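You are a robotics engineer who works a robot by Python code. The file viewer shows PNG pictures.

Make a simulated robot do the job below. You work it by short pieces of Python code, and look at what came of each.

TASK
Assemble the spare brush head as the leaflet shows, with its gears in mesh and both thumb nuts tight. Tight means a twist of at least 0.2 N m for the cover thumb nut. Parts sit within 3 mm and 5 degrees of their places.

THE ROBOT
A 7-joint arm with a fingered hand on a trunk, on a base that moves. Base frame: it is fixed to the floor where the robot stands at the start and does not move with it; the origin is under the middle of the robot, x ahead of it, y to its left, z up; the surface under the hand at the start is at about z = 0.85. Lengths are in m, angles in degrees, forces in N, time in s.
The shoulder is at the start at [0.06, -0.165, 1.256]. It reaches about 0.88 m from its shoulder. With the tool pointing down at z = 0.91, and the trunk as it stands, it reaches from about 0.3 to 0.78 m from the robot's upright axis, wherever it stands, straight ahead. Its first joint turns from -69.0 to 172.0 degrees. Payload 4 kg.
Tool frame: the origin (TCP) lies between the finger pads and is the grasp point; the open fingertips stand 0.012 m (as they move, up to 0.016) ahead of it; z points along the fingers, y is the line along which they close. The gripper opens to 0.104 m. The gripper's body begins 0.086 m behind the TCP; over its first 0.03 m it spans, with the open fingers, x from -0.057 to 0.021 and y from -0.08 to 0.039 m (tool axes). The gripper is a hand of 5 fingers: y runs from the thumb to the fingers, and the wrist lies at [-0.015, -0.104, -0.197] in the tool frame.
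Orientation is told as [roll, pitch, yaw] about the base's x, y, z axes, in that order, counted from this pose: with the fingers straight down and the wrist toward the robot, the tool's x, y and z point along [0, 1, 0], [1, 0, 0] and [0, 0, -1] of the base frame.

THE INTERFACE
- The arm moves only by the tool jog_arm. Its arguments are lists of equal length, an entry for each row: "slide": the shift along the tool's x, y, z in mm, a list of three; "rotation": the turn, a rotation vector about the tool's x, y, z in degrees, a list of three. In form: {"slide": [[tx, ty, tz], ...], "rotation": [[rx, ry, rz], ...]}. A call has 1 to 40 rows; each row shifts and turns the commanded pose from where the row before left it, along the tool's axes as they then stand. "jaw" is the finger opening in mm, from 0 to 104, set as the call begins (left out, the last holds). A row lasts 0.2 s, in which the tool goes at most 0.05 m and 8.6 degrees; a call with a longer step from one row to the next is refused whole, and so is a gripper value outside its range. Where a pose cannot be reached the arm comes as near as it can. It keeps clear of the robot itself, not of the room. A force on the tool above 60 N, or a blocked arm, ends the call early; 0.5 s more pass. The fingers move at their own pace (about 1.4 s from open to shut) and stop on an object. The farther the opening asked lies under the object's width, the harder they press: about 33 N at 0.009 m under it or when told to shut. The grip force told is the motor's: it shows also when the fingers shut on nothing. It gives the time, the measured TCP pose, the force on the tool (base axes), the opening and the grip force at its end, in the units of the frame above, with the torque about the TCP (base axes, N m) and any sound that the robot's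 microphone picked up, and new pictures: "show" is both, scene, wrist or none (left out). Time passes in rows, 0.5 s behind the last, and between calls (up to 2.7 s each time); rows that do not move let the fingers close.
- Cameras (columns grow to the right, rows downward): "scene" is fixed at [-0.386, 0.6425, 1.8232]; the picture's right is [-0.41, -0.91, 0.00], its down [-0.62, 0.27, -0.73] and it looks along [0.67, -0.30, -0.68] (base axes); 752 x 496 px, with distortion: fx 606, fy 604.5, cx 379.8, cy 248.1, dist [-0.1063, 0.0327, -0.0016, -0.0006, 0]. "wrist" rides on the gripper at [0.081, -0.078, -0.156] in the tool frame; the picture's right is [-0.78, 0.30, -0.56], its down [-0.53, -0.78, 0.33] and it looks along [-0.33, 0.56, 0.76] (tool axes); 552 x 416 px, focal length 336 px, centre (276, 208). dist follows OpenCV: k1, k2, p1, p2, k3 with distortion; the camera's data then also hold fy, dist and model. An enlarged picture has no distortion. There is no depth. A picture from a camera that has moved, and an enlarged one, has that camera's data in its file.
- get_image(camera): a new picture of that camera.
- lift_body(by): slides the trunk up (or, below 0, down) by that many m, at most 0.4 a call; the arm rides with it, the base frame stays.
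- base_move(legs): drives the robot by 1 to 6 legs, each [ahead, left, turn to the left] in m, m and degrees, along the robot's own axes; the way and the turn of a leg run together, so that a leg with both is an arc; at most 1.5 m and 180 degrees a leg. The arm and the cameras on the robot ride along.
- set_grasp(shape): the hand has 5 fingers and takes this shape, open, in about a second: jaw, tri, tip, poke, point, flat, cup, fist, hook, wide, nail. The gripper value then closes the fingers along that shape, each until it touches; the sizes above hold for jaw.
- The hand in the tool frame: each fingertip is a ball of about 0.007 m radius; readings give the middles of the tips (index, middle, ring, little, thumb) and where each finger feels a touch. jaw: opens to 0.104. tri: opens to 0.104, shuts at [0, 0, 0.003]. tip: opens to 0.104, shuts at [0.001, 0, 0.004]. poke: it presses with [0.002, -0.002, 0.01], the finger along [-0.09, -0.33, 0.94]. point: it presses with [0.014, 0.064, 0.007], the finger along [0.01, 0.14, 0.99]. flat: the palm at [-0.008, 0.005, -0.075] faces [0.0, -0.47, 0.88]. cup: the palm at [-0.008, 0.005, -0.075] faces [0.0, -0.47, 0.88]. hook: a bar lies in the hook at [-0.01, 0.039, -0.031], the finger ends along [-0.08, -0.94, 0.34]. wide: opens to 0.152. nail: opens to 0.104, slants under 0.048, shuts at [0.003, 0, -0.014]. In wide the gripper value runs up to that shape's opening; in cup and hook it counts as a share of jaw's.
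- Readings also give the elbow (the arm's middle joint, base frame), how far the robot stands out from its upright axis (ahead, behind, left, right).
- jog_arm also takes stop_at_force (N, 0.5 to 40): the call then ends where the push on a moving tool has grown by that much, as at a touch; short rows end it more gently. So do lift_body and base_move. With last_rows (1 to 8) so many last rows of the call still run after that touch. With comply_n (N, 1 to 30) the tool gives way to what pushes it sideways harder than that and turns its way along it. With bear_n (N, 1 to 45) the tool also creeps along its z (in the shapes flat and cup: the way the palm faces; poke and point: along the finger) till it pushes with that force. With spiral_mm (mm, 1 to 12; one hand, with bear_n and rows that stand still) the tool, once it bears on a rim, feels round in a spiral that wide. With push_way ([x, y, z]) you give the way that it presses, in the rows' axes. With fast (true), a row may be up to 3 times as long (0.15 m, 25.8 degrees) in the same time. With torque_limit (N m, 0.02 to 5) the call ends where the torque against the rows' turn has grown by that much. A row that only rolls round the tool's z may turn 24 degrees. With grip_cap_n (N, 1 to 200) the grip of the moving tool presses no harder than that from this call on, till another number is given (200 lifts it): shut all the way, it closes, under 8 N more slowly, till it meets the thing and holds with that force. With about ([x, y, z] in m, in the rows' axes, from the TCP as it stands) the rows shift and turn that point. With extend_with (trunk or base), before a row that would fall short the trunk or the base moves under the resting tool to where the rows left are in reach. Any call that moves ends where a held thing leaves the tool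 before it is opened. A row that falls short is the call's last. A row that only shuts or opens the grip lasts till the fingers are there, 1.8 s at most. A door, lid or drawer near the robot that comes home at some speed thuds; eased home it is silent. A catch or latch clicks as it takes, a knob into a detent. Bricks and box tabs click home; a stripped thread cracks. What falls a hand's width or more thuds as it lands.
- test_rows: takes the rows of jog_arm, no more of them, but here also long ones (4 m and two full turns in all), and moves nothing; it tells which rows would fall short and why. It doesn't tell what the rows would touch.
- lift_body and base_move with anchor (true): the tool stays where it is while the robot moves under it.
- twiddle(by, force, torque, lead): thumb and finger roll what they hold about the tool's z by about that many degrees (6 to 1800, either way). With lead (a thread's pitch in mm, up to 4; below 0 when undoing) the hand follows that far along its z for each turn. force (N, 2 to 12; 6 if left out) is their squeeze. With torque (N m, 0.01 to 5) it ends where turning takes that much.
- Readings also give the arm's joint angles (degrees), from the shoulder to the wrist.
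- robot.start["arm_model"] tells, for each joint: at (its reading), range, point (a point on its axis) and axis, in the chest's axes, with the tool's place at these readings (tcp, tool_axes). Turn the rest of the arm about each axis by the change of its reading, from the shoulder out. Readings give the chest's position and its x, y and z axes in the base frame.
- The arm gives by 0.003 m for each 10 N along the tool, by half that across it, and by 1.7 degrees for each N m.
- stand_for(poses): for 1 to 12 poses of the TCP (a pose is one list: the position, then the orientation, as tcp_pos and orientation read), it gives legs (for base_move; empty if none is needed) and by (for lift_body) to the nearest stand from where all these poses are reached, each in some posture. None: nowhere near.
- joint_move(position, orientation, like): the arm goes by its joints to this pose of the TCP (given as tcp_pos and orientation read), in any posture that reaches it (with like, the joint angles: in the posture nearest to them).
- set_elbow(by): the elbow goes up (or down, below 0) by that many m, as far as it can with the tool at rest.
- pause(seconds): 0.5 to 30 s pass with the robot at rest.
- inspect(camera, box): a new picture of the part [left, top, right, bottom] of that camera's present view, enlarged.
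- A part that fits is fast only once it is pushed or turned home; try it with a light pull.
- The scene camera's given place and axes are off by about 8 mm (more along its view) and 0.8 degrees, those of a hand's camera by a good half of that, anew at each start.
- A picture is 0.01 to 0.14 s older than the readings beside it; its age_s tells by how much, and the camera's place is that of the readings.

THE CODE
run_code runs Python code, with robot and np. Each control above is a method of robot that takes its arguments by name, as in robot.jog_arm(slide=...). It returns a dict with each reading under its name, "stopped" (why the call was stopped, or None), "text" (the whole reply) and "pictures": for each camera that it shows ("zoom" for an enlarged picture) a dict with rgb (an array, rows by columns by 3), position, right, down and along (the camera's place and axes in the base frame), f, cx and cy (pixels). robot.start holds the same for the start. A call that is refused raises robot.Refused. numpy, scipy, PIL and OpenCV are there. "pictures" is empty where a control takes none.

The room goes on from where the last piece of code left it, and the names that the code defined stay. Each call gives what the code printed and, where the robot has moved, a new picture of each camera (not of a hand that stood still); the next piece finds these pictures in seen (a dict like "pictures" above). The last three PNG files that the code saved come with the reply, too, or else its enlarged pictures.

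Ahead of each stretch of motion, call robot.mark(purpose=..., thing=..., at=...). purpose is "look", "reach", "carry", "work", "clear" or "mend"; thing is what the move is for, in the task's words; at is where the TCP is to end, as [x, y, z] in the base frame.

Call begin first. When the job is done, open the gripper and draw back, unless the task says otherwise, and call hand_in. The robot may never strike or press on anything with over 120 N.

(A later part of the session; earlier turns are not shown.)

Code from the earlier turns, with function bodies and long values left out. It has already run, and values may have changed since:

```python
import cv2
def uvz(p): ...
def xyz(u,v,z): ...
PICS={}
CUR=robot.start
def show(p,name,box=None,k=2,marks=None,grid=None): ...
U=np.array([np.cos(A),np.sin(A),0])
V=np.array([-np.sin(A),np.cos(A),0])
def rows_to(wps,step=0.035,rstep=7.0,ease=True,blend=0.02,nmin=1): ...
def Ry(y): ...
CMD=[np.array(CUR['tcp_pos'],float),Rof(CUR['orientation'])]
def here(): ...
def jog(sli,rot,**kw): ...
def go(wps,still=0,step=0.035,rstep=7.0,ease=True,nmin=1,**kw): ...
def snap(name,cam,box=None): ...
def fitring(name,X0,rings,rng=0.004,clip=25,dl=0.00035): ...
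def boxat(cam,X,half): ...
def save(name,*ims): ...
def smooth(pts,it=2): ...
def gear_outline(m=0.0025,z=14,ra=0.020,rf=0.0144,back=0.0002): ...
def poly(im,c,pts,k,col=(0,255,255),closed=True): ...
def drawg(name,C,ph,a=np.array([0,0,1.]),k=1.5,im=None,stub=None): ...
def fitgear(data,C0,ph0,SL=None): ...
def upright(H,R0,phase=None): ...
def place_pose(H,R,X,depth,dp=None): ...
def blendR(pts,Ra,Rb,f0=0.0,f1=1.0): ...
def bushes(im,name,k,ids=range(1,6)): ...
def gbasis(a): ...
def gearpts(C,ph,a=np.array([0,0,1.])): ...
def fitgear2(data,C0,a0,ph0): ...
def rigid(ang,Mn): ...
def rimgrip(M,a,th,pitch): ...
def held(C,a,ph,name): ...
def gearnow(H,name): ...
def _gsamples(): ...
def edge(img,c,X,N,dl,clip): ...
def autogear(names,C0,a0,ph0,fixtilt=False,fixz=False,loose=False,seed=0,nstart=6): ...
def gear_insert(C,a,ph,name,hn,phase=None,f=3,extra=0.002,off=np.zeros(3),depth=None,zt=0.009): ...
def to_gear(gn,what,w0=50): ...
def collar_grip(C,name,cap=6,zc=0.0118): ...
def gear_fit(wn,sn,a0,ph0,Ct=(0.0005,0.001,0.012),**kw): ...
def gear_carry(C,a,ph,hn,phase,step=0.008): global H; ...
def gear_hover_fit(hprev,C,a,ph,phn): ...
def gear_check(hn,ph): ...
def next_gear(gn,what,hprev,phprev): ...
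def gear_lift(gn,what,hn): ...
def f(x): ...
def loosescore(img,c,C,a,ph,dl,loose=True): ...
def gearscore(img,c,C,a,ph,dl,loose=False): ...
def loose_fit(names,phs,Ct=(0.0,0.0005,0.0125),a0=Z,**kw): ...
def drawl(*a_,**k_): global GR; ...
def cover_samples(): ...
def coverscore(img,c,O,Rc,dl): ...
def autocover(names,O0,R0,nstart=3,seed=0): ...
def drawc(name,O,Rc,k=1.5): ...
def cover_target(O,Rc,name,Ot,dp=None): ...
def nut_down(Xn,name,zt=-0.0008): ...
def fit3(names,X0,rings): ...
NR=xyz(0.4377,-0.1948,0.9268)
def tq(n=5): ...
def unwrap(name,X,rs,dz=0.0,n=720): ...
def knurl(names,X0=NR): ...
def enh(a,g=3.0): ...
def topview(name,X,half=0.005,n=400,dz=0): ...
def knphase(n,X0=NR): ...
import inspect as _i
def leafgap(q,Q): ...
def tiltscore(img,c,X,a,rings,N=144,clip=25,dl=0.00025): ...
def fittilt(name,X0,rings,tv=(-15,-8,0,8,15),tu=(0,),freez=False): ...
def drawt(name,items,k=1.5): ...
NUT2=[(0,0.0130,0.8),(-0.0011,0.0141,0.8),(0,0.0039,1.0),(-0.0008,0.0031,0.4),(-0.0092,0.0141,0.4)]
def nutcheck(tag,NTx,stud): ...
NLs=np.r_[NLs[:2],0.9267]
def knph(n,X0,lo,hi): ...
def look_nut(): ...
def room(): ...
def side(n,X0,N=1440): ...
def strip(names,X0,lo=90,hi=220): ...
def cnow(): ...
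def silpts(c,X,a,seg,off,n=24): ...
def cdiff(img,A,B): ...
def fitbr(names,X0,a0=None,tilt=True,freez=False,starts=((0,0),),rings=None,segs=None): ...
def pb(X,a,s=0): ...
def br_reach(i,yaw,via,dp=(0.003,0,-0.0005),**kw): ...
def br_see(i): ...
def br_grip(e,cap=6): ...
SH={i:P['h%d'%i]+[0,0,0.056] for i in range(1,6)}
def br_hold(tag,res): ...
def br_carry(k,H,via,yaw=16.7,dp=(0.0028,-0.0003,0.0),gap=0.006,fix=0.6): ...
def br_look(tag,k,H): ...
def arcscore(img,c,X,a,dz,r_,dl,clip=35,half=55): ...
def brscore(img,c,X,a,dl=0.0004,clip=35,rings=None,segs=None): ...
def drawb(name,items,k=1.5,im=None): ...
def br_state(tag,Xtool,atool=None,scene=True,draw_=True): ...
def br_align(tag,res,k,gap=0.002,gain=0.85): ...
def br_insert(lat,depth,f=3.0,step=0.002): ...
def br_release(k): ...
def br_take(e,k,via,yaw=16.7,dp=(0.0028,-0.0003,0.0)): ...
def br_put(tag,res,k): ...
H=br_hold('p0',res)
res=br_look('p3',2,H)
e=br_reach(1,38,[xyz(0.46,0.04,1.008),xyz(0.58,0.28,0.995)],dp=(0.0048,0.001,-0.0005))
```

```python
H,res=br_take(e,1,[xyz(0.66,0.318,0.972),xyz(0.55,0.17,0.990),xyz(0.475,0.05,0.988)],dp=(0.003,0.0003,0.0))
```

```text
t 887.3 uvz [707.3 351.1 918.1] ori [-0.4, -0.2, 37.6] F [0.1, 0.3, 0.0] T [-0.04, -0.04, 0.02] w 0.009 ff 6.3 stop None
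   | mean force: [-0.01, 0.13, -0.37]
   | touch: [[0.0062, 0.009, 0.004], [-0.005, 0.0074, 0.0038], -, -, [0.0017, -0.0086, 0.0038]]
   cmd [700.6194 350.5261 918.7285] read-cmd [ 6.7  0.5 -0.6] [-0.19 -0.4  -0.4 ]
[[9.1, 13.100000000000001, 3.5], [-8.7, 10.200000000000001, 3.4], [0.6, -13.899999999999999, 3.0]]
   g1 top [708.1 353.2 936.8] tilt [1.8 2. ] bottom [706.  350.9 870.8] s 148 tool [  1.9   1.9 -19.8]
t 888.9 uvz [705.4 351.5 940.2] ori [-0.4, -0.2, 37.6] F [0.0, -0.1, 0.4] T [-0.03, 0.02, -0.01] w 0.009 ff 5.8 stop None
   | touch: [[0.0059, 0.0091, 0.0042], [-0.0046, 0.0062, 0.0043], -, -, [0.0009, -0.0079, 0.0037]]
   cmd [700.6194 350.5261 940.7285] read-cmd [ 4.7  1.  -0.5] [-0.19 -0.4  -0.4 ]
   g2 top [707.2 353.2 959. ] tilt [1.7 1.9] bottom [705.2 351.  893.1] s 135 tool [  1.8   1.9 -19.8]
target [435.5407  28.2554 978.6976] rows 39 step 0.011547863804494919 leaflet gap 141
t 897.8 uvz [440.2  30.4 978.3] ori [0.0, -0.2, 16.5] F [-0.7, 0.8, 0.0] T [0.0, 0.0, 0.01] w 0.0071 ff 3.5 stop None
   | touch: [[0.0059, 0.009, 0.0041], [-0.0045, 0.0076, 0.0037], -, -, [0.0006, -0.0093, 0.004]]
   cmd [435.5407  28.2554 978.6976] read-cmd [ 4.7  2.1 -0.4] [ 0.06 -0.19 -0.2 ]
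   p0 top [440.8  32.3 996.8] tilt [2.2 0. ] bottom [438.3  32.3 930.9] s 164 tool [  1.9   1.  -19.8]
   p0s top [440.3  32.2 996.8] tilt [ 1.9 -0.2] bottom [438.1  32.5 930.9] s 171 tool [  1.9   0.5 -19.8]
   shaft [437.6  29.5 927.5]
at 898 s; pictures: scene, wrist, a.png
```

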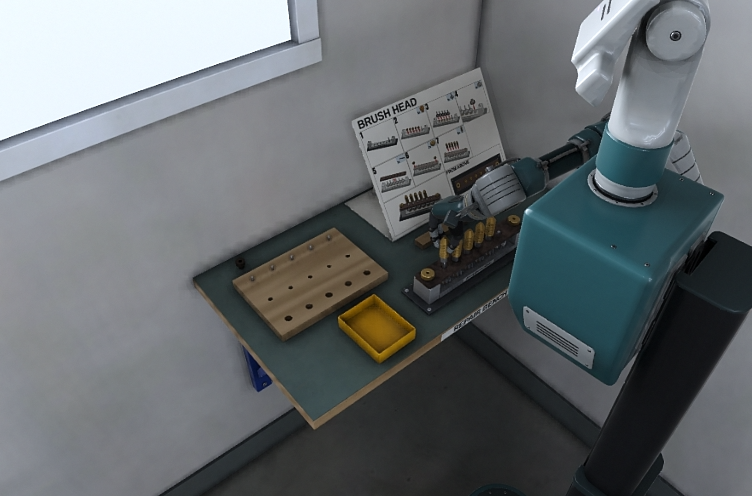

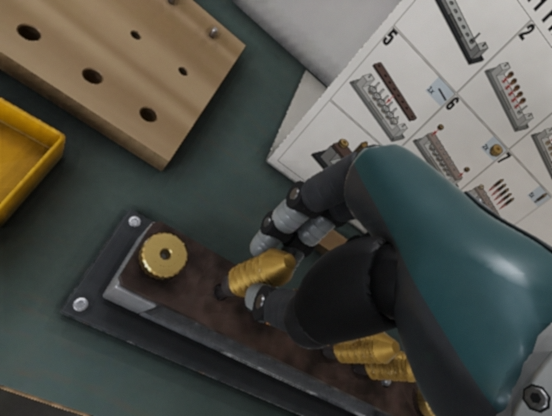

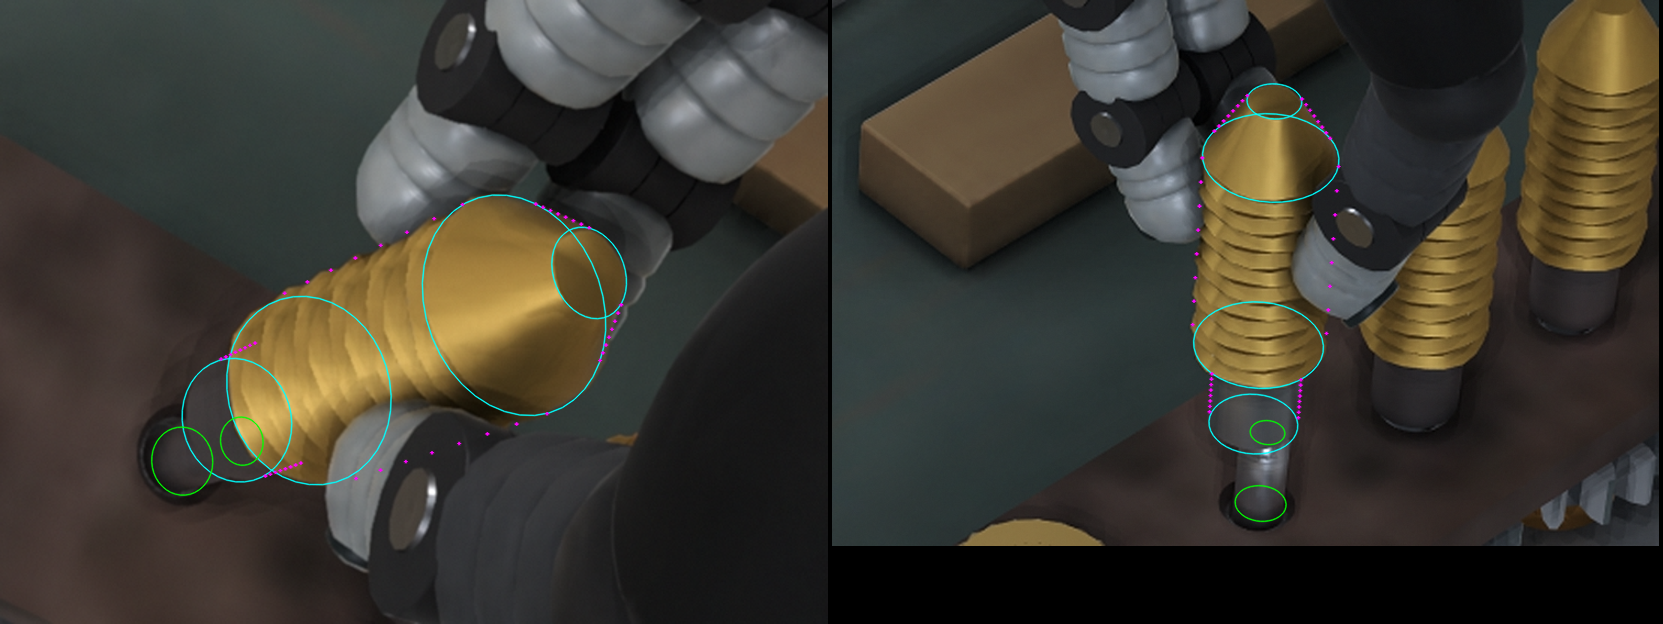

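```python
H=br_hold('p0',res)
p,R=here()
r=go([(p-0.0020*V-0.0003*U+[0,0,-0.0003],R)],step=0.0012,ease=False)
res=br_look('p1',1,H)
X=np.mean([v[0]-v[1]*0.066 for v in res.values()],0)
if np.linalg.norm((X-SH[1])[:2])<0.0015 and X[2]-SH[1][2]>0.001:
    H=br_hold('p1',res)
    r=br_put('p1',res,1)
    res=br_look('p3',1,H)
```

```text
t 898.5 uvz [438.9  28.2 976.5] ori [0.0, -0.2, 16.5] F [-0.4, -0.3, 0.0] T [0.02, 0.0, -0.03] w 0.0071 ff 4.3 stop None
   | touch: [[0.0052, 0.009, 0.0045], [-0.0056, 0.0069, 0.0036], -, -, [0.0005, -0.009, 0.0047]]
   cmd [435.2407  26.2554 978.3976] read-cmd [ 3.7  1.9 -1.9] [ 0.06 -0.19 -0.2 ]
   p1 top [439.5  30.8 996.4] tilt [2.1 0.1] bottom [437.1  30.6 930.4] s 161 tool [  2.    1.  -19.8]
   p1s top [439.7  30.4 996.4] tilt [ 1.8 -0.2] bottom [437.6  30.6 930.4] s 172 tool [  1.5   1.3 -19.8]
   shaft [437.6  29.5 927.5]
   lat [ 0.2 -1.1 -0. ] gap 2.9
t 900.3 uvz [437.6  27.7 961.4] ori [-0.3, -1.7, 16.4] F [1.3, 0.0, -0.7] T [-0.01, -0.03, 0.05] w 0.0071 ff 4.3 stop None
   | touch: [[0.0064, 0.0087, 0.0033], [-0.0054, 0.0074, 0.0044], -, -, [0.0011, -0.0089, 0.0037]]
   cmd [434.1114  25.6242 962.0213] read-cmd [ 3.5  2.1 -0.6] [-0.21 -0.19 -0.31]
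t 902.1 uvz [438.   27.  958.3] ori [-0.3, -1.7, 16.4] F [-0.8, -0.8, 1.8] T [0.02, 0.02, 0.0] w 0.0064 ff 13.0 stop stopped in row 7: the force on the tool changed by as much as was asked; the commanded pose now lies on the row's line, as far along as the tool got
   | touch: [[0.0055, 0.0096, 0.0037], [-0.0059, 0.0052, 0.0042], -, -, [0.0012, -0.0076, 0.0044]]
   | heard: snap
   cmd [434.1114  25.6242 958.307 ] read-cmd [ 3.9  1.3 -0. ] [-0.21 -0.19 -0.31]
   p3 top [440.2  29.1 977.3] tilt [ 1.2 -0.1] bottom [438.7  29.3 911.3] s 163 tool [  1.5   2.3 -19.7]
   p3s top [439.9  28.8 977.3] tilt [ 1.1 -0.2] bottom [438.7  29.  911.3] s 175 tool [  1.2   2.  -19.7]
   shaft [437.6  29.5 927.5]
at 902 s; pictures: scene, wrist, a.png
```

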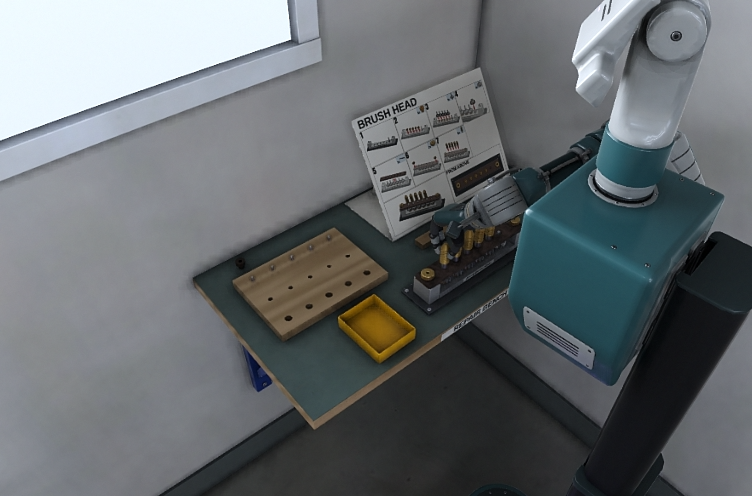

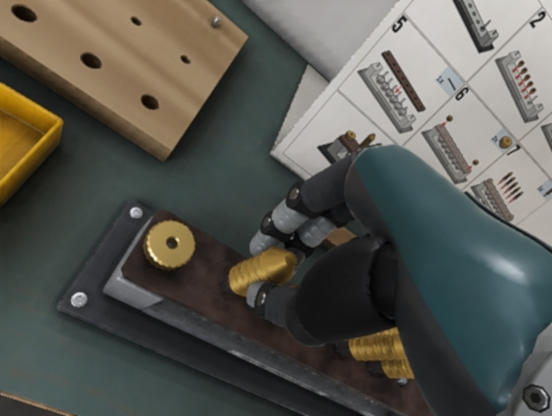

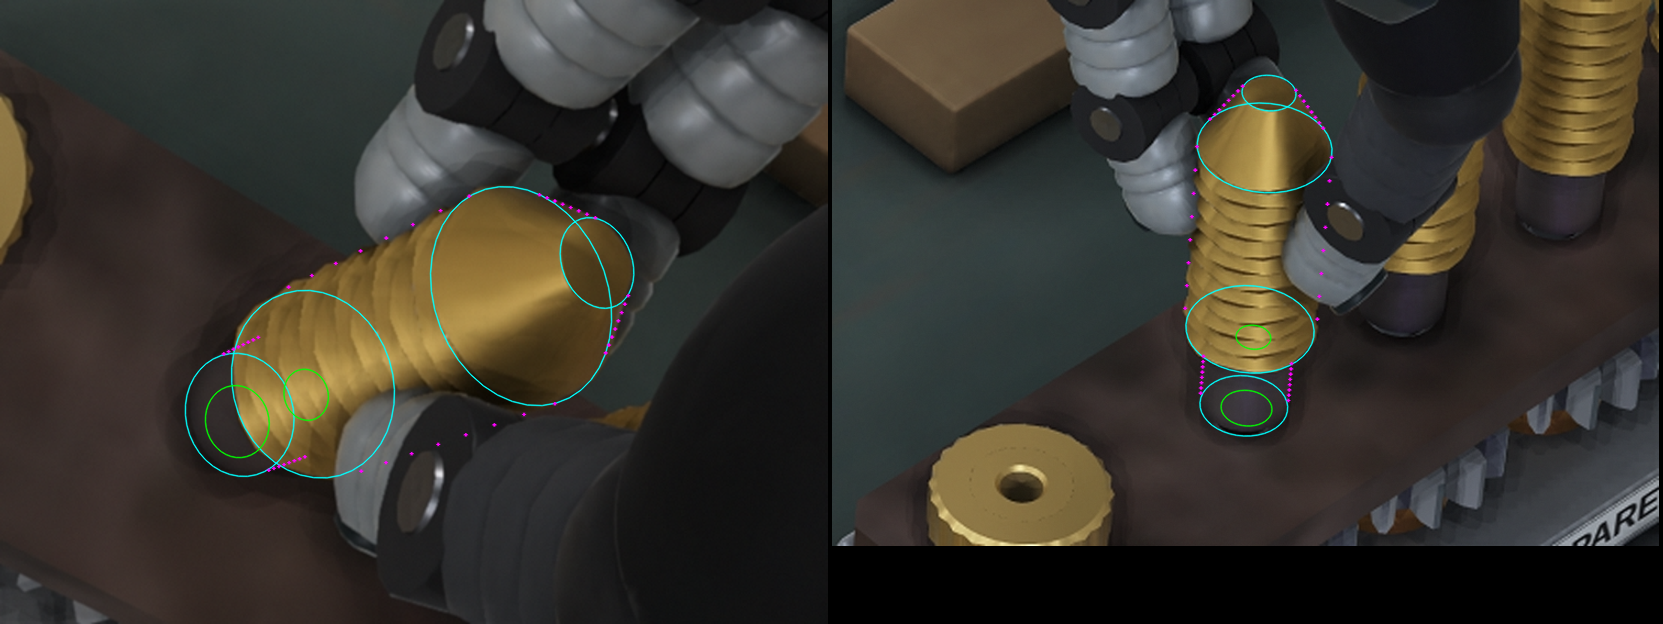

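```python
p,R=here()
q=xyz(0.43,0.0,1.11);Rn=Ry(16.7)
pts=smooth([p+[0,0,0.036],p+[0,0,0.08],q])
rows=[[0,0,0],[0,0,0]]+[list(R.T@np.array([0,0,h])) for h in (4,9,12,11)]
CMD[0]=p+[0,0,0.036];s,ro=rows_to(blendR(pts,R,Rn),step=0.02);CMD[0]=p
t=robot.test_rows(slide=rows+s,rotation=[[0,0,0]]*6+ro)['text'];print(t.split('\n')[0]);assert t.startswith('every')
robot.mark(purpose='clear',thing='brush head',at=list(q))
r=jog(rows+s,[[0,0,0]]*6+ro,jaw=60)
print(r['joint angles'],uvz(r['elbow'])*1000)
snap('f0','scene',[398,200,530,315]);snap('fw','wrist')
for k in range(1,6):
    snap('d%d'%k,'scene',boxat('scene',SH[k]+[0,0,0.016],30));X,a,s_=fitbr(['d%d'%k],np.r_[SH[k][:2],0.978]);print('brush',k,pb(X,a,s_),'shaft',(uvz(SH[k])*1000).round(1))
for n,X0 in (('L',NLs),('R',NR)):
    snap('fn'+n,'scene',boxat('scene',X0,24));print('nut',n,(uvz(fitring('fn'+n,X0,NUT2,0.002)[0])*1000).round(1),knph('fn'+n,X0,100,165))
print(knph('u6s',NR,100,165))
save('a.png',show(PICS['f0'],None,k=2.2))
```

```text
every row is in reach
t 906.8 uvz [ 436.     4.4 1108.1] ori [-0.3, -0.1, 16.4] F [-0.2, -0.4, -0.5] T [-0.01, 0.01, -0.03] w 0.0613 ff 0.1 stop None
   cmd [ 430.    0. 1110.] read-cmd [ 6.   4.4 -1.9] [-0.26 -0.18 -0.3 ]
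[64.6, 70.5, -70.9, 143.9, 44.8, -85.6, 77.3] [ 235.3721 -311.9959 1287.9   ]
brush 1 top [437.7  29.4 978. ] tilt [ 0.1 -0.1] bottom [437.7  29.6 912. ] s 190 shaft [437.6  29.5 927.5]
brush 2 top [438.4  -5.4 978. ] tilt [ 0.2 -0.3] bottom [438.1  -5.1 912. ] s 190 shaft [437.6  -5.5 927.7]
brush 3 top [438.1 -41.  978. ] tilt [ 0.3 -0.3] bottom [437.7 -40.6 912. ] s 187 shaft [437.7 -40.5 927.6]
brush 4 top [438.5 -75.4 978. ] tilt [ 0.1 -0.1] bottom [438.3 -75.3 912. ] s 186 shaft [437.7 -75.5 927.6]
brush 5 top [ 438.3 -110.1  978. ] tilt [-0.  0.] bottom [ 438.3 -110.1  912. ] s 187 shaft [ 437.7 -110.5  927.6]
nut L [437.8  78.9 926.7] 2.8
nut R [ 437.6 -195.   926.8] 6.6
6.4
at 907 s; pictures: scene, wrist, a.png
```

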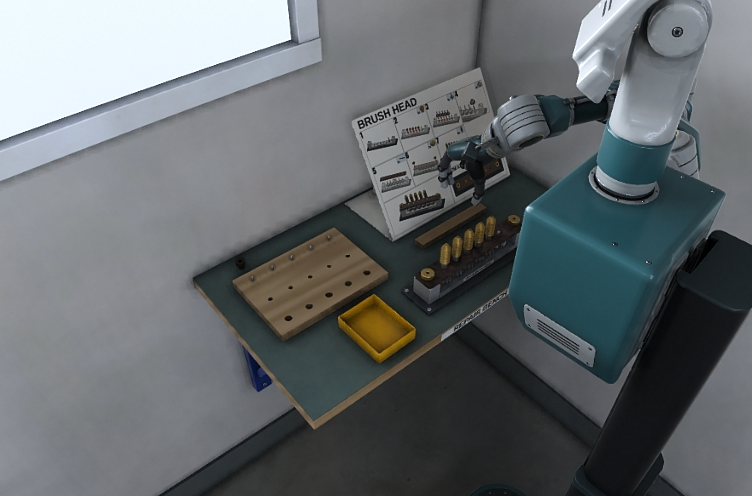

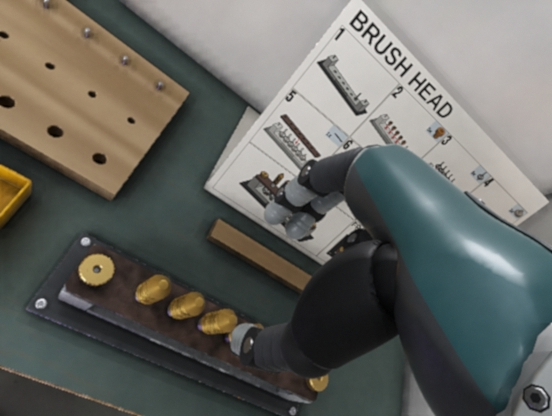

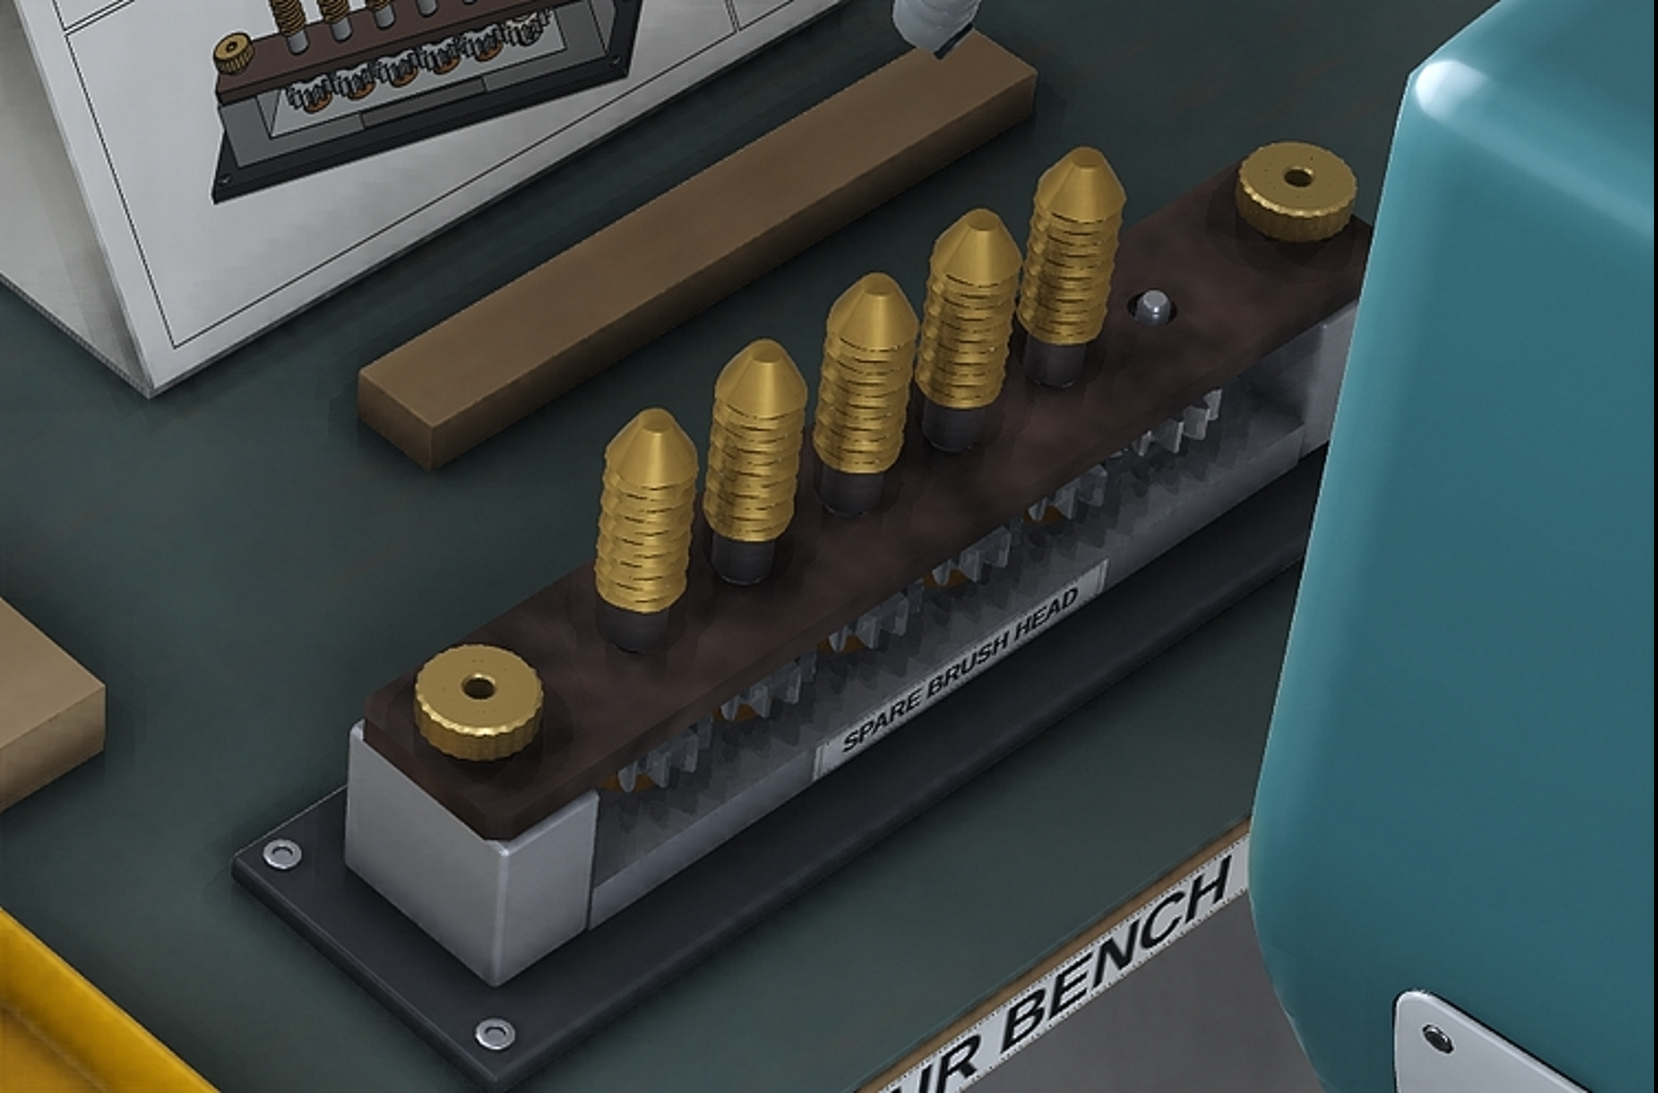

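```python
A_=robot.start['pictures']['scene']['rgb'];B_=robot.get_image(camera='scene')['pictures']['scene']['rgb']
ov=np.dstack([A_[...,1],B_[...,1],B_[...,1]])
save('a.png',*[cv2.resize(i[50:440,180:560],None,fx=1.65,fy=1.65,interpolation=cv2.INTER_CUBIC) for i in (A_,B_,ov)])
snap('fg','scene',[438,248,506,298]);save('b.png',enh(show(PICS['fg'],None,k=2),1.6))
```

```text
at 907 s; pictures: a.png, b.png
```

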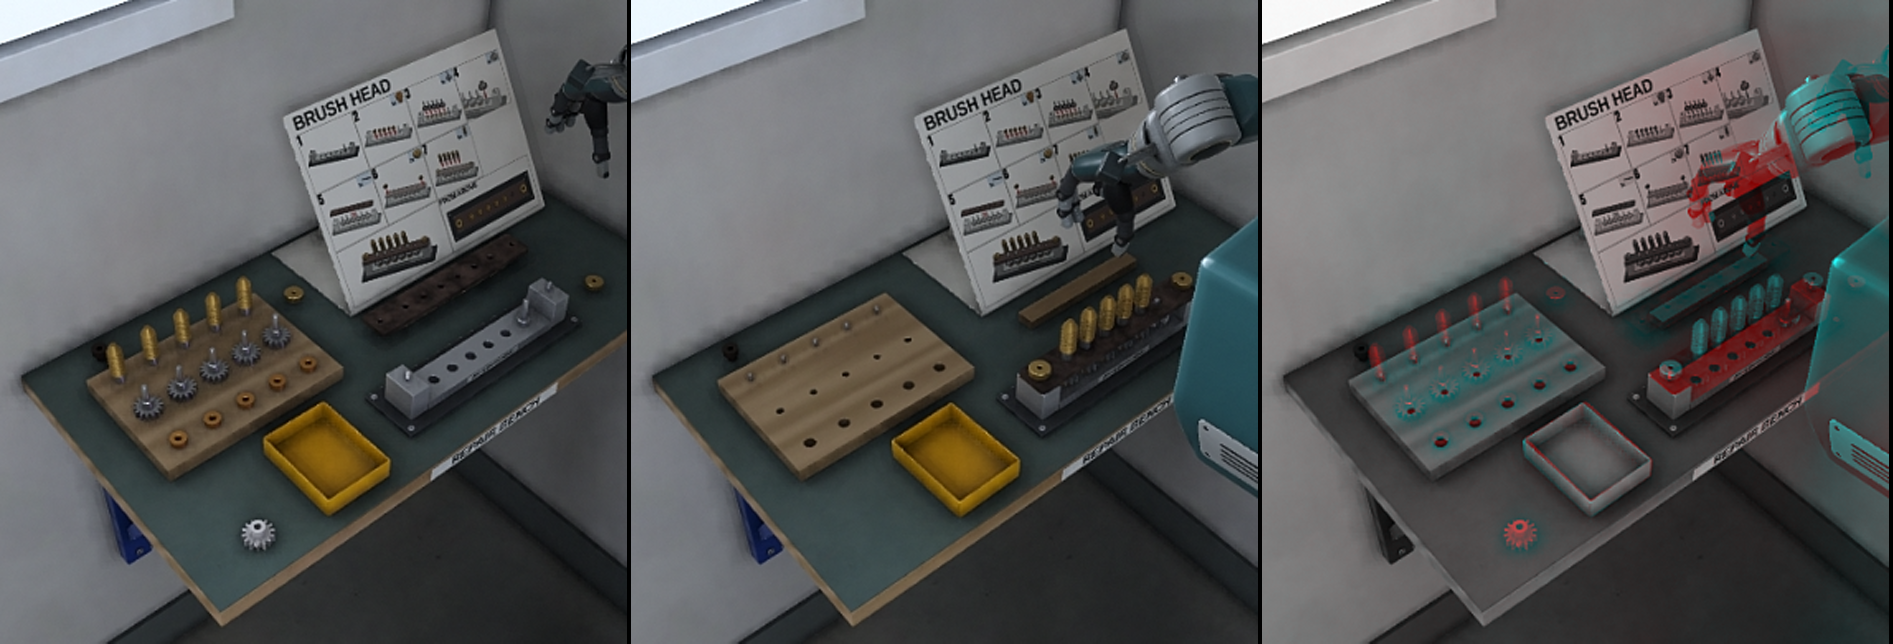

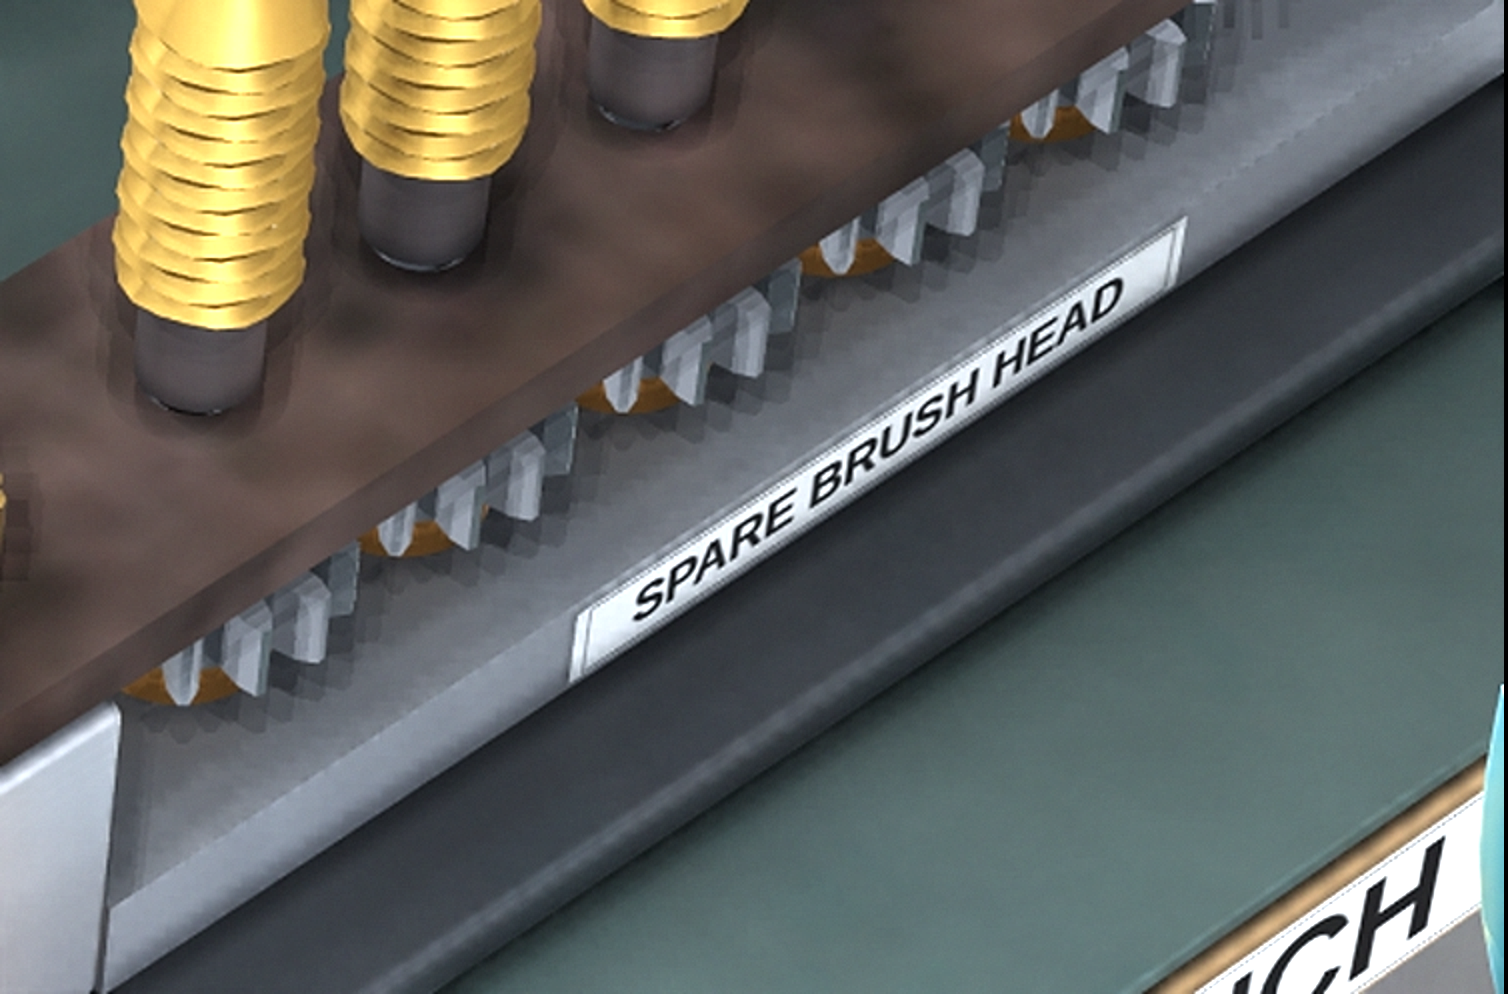

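Request:
hand_in()

```text
Handed in.
```

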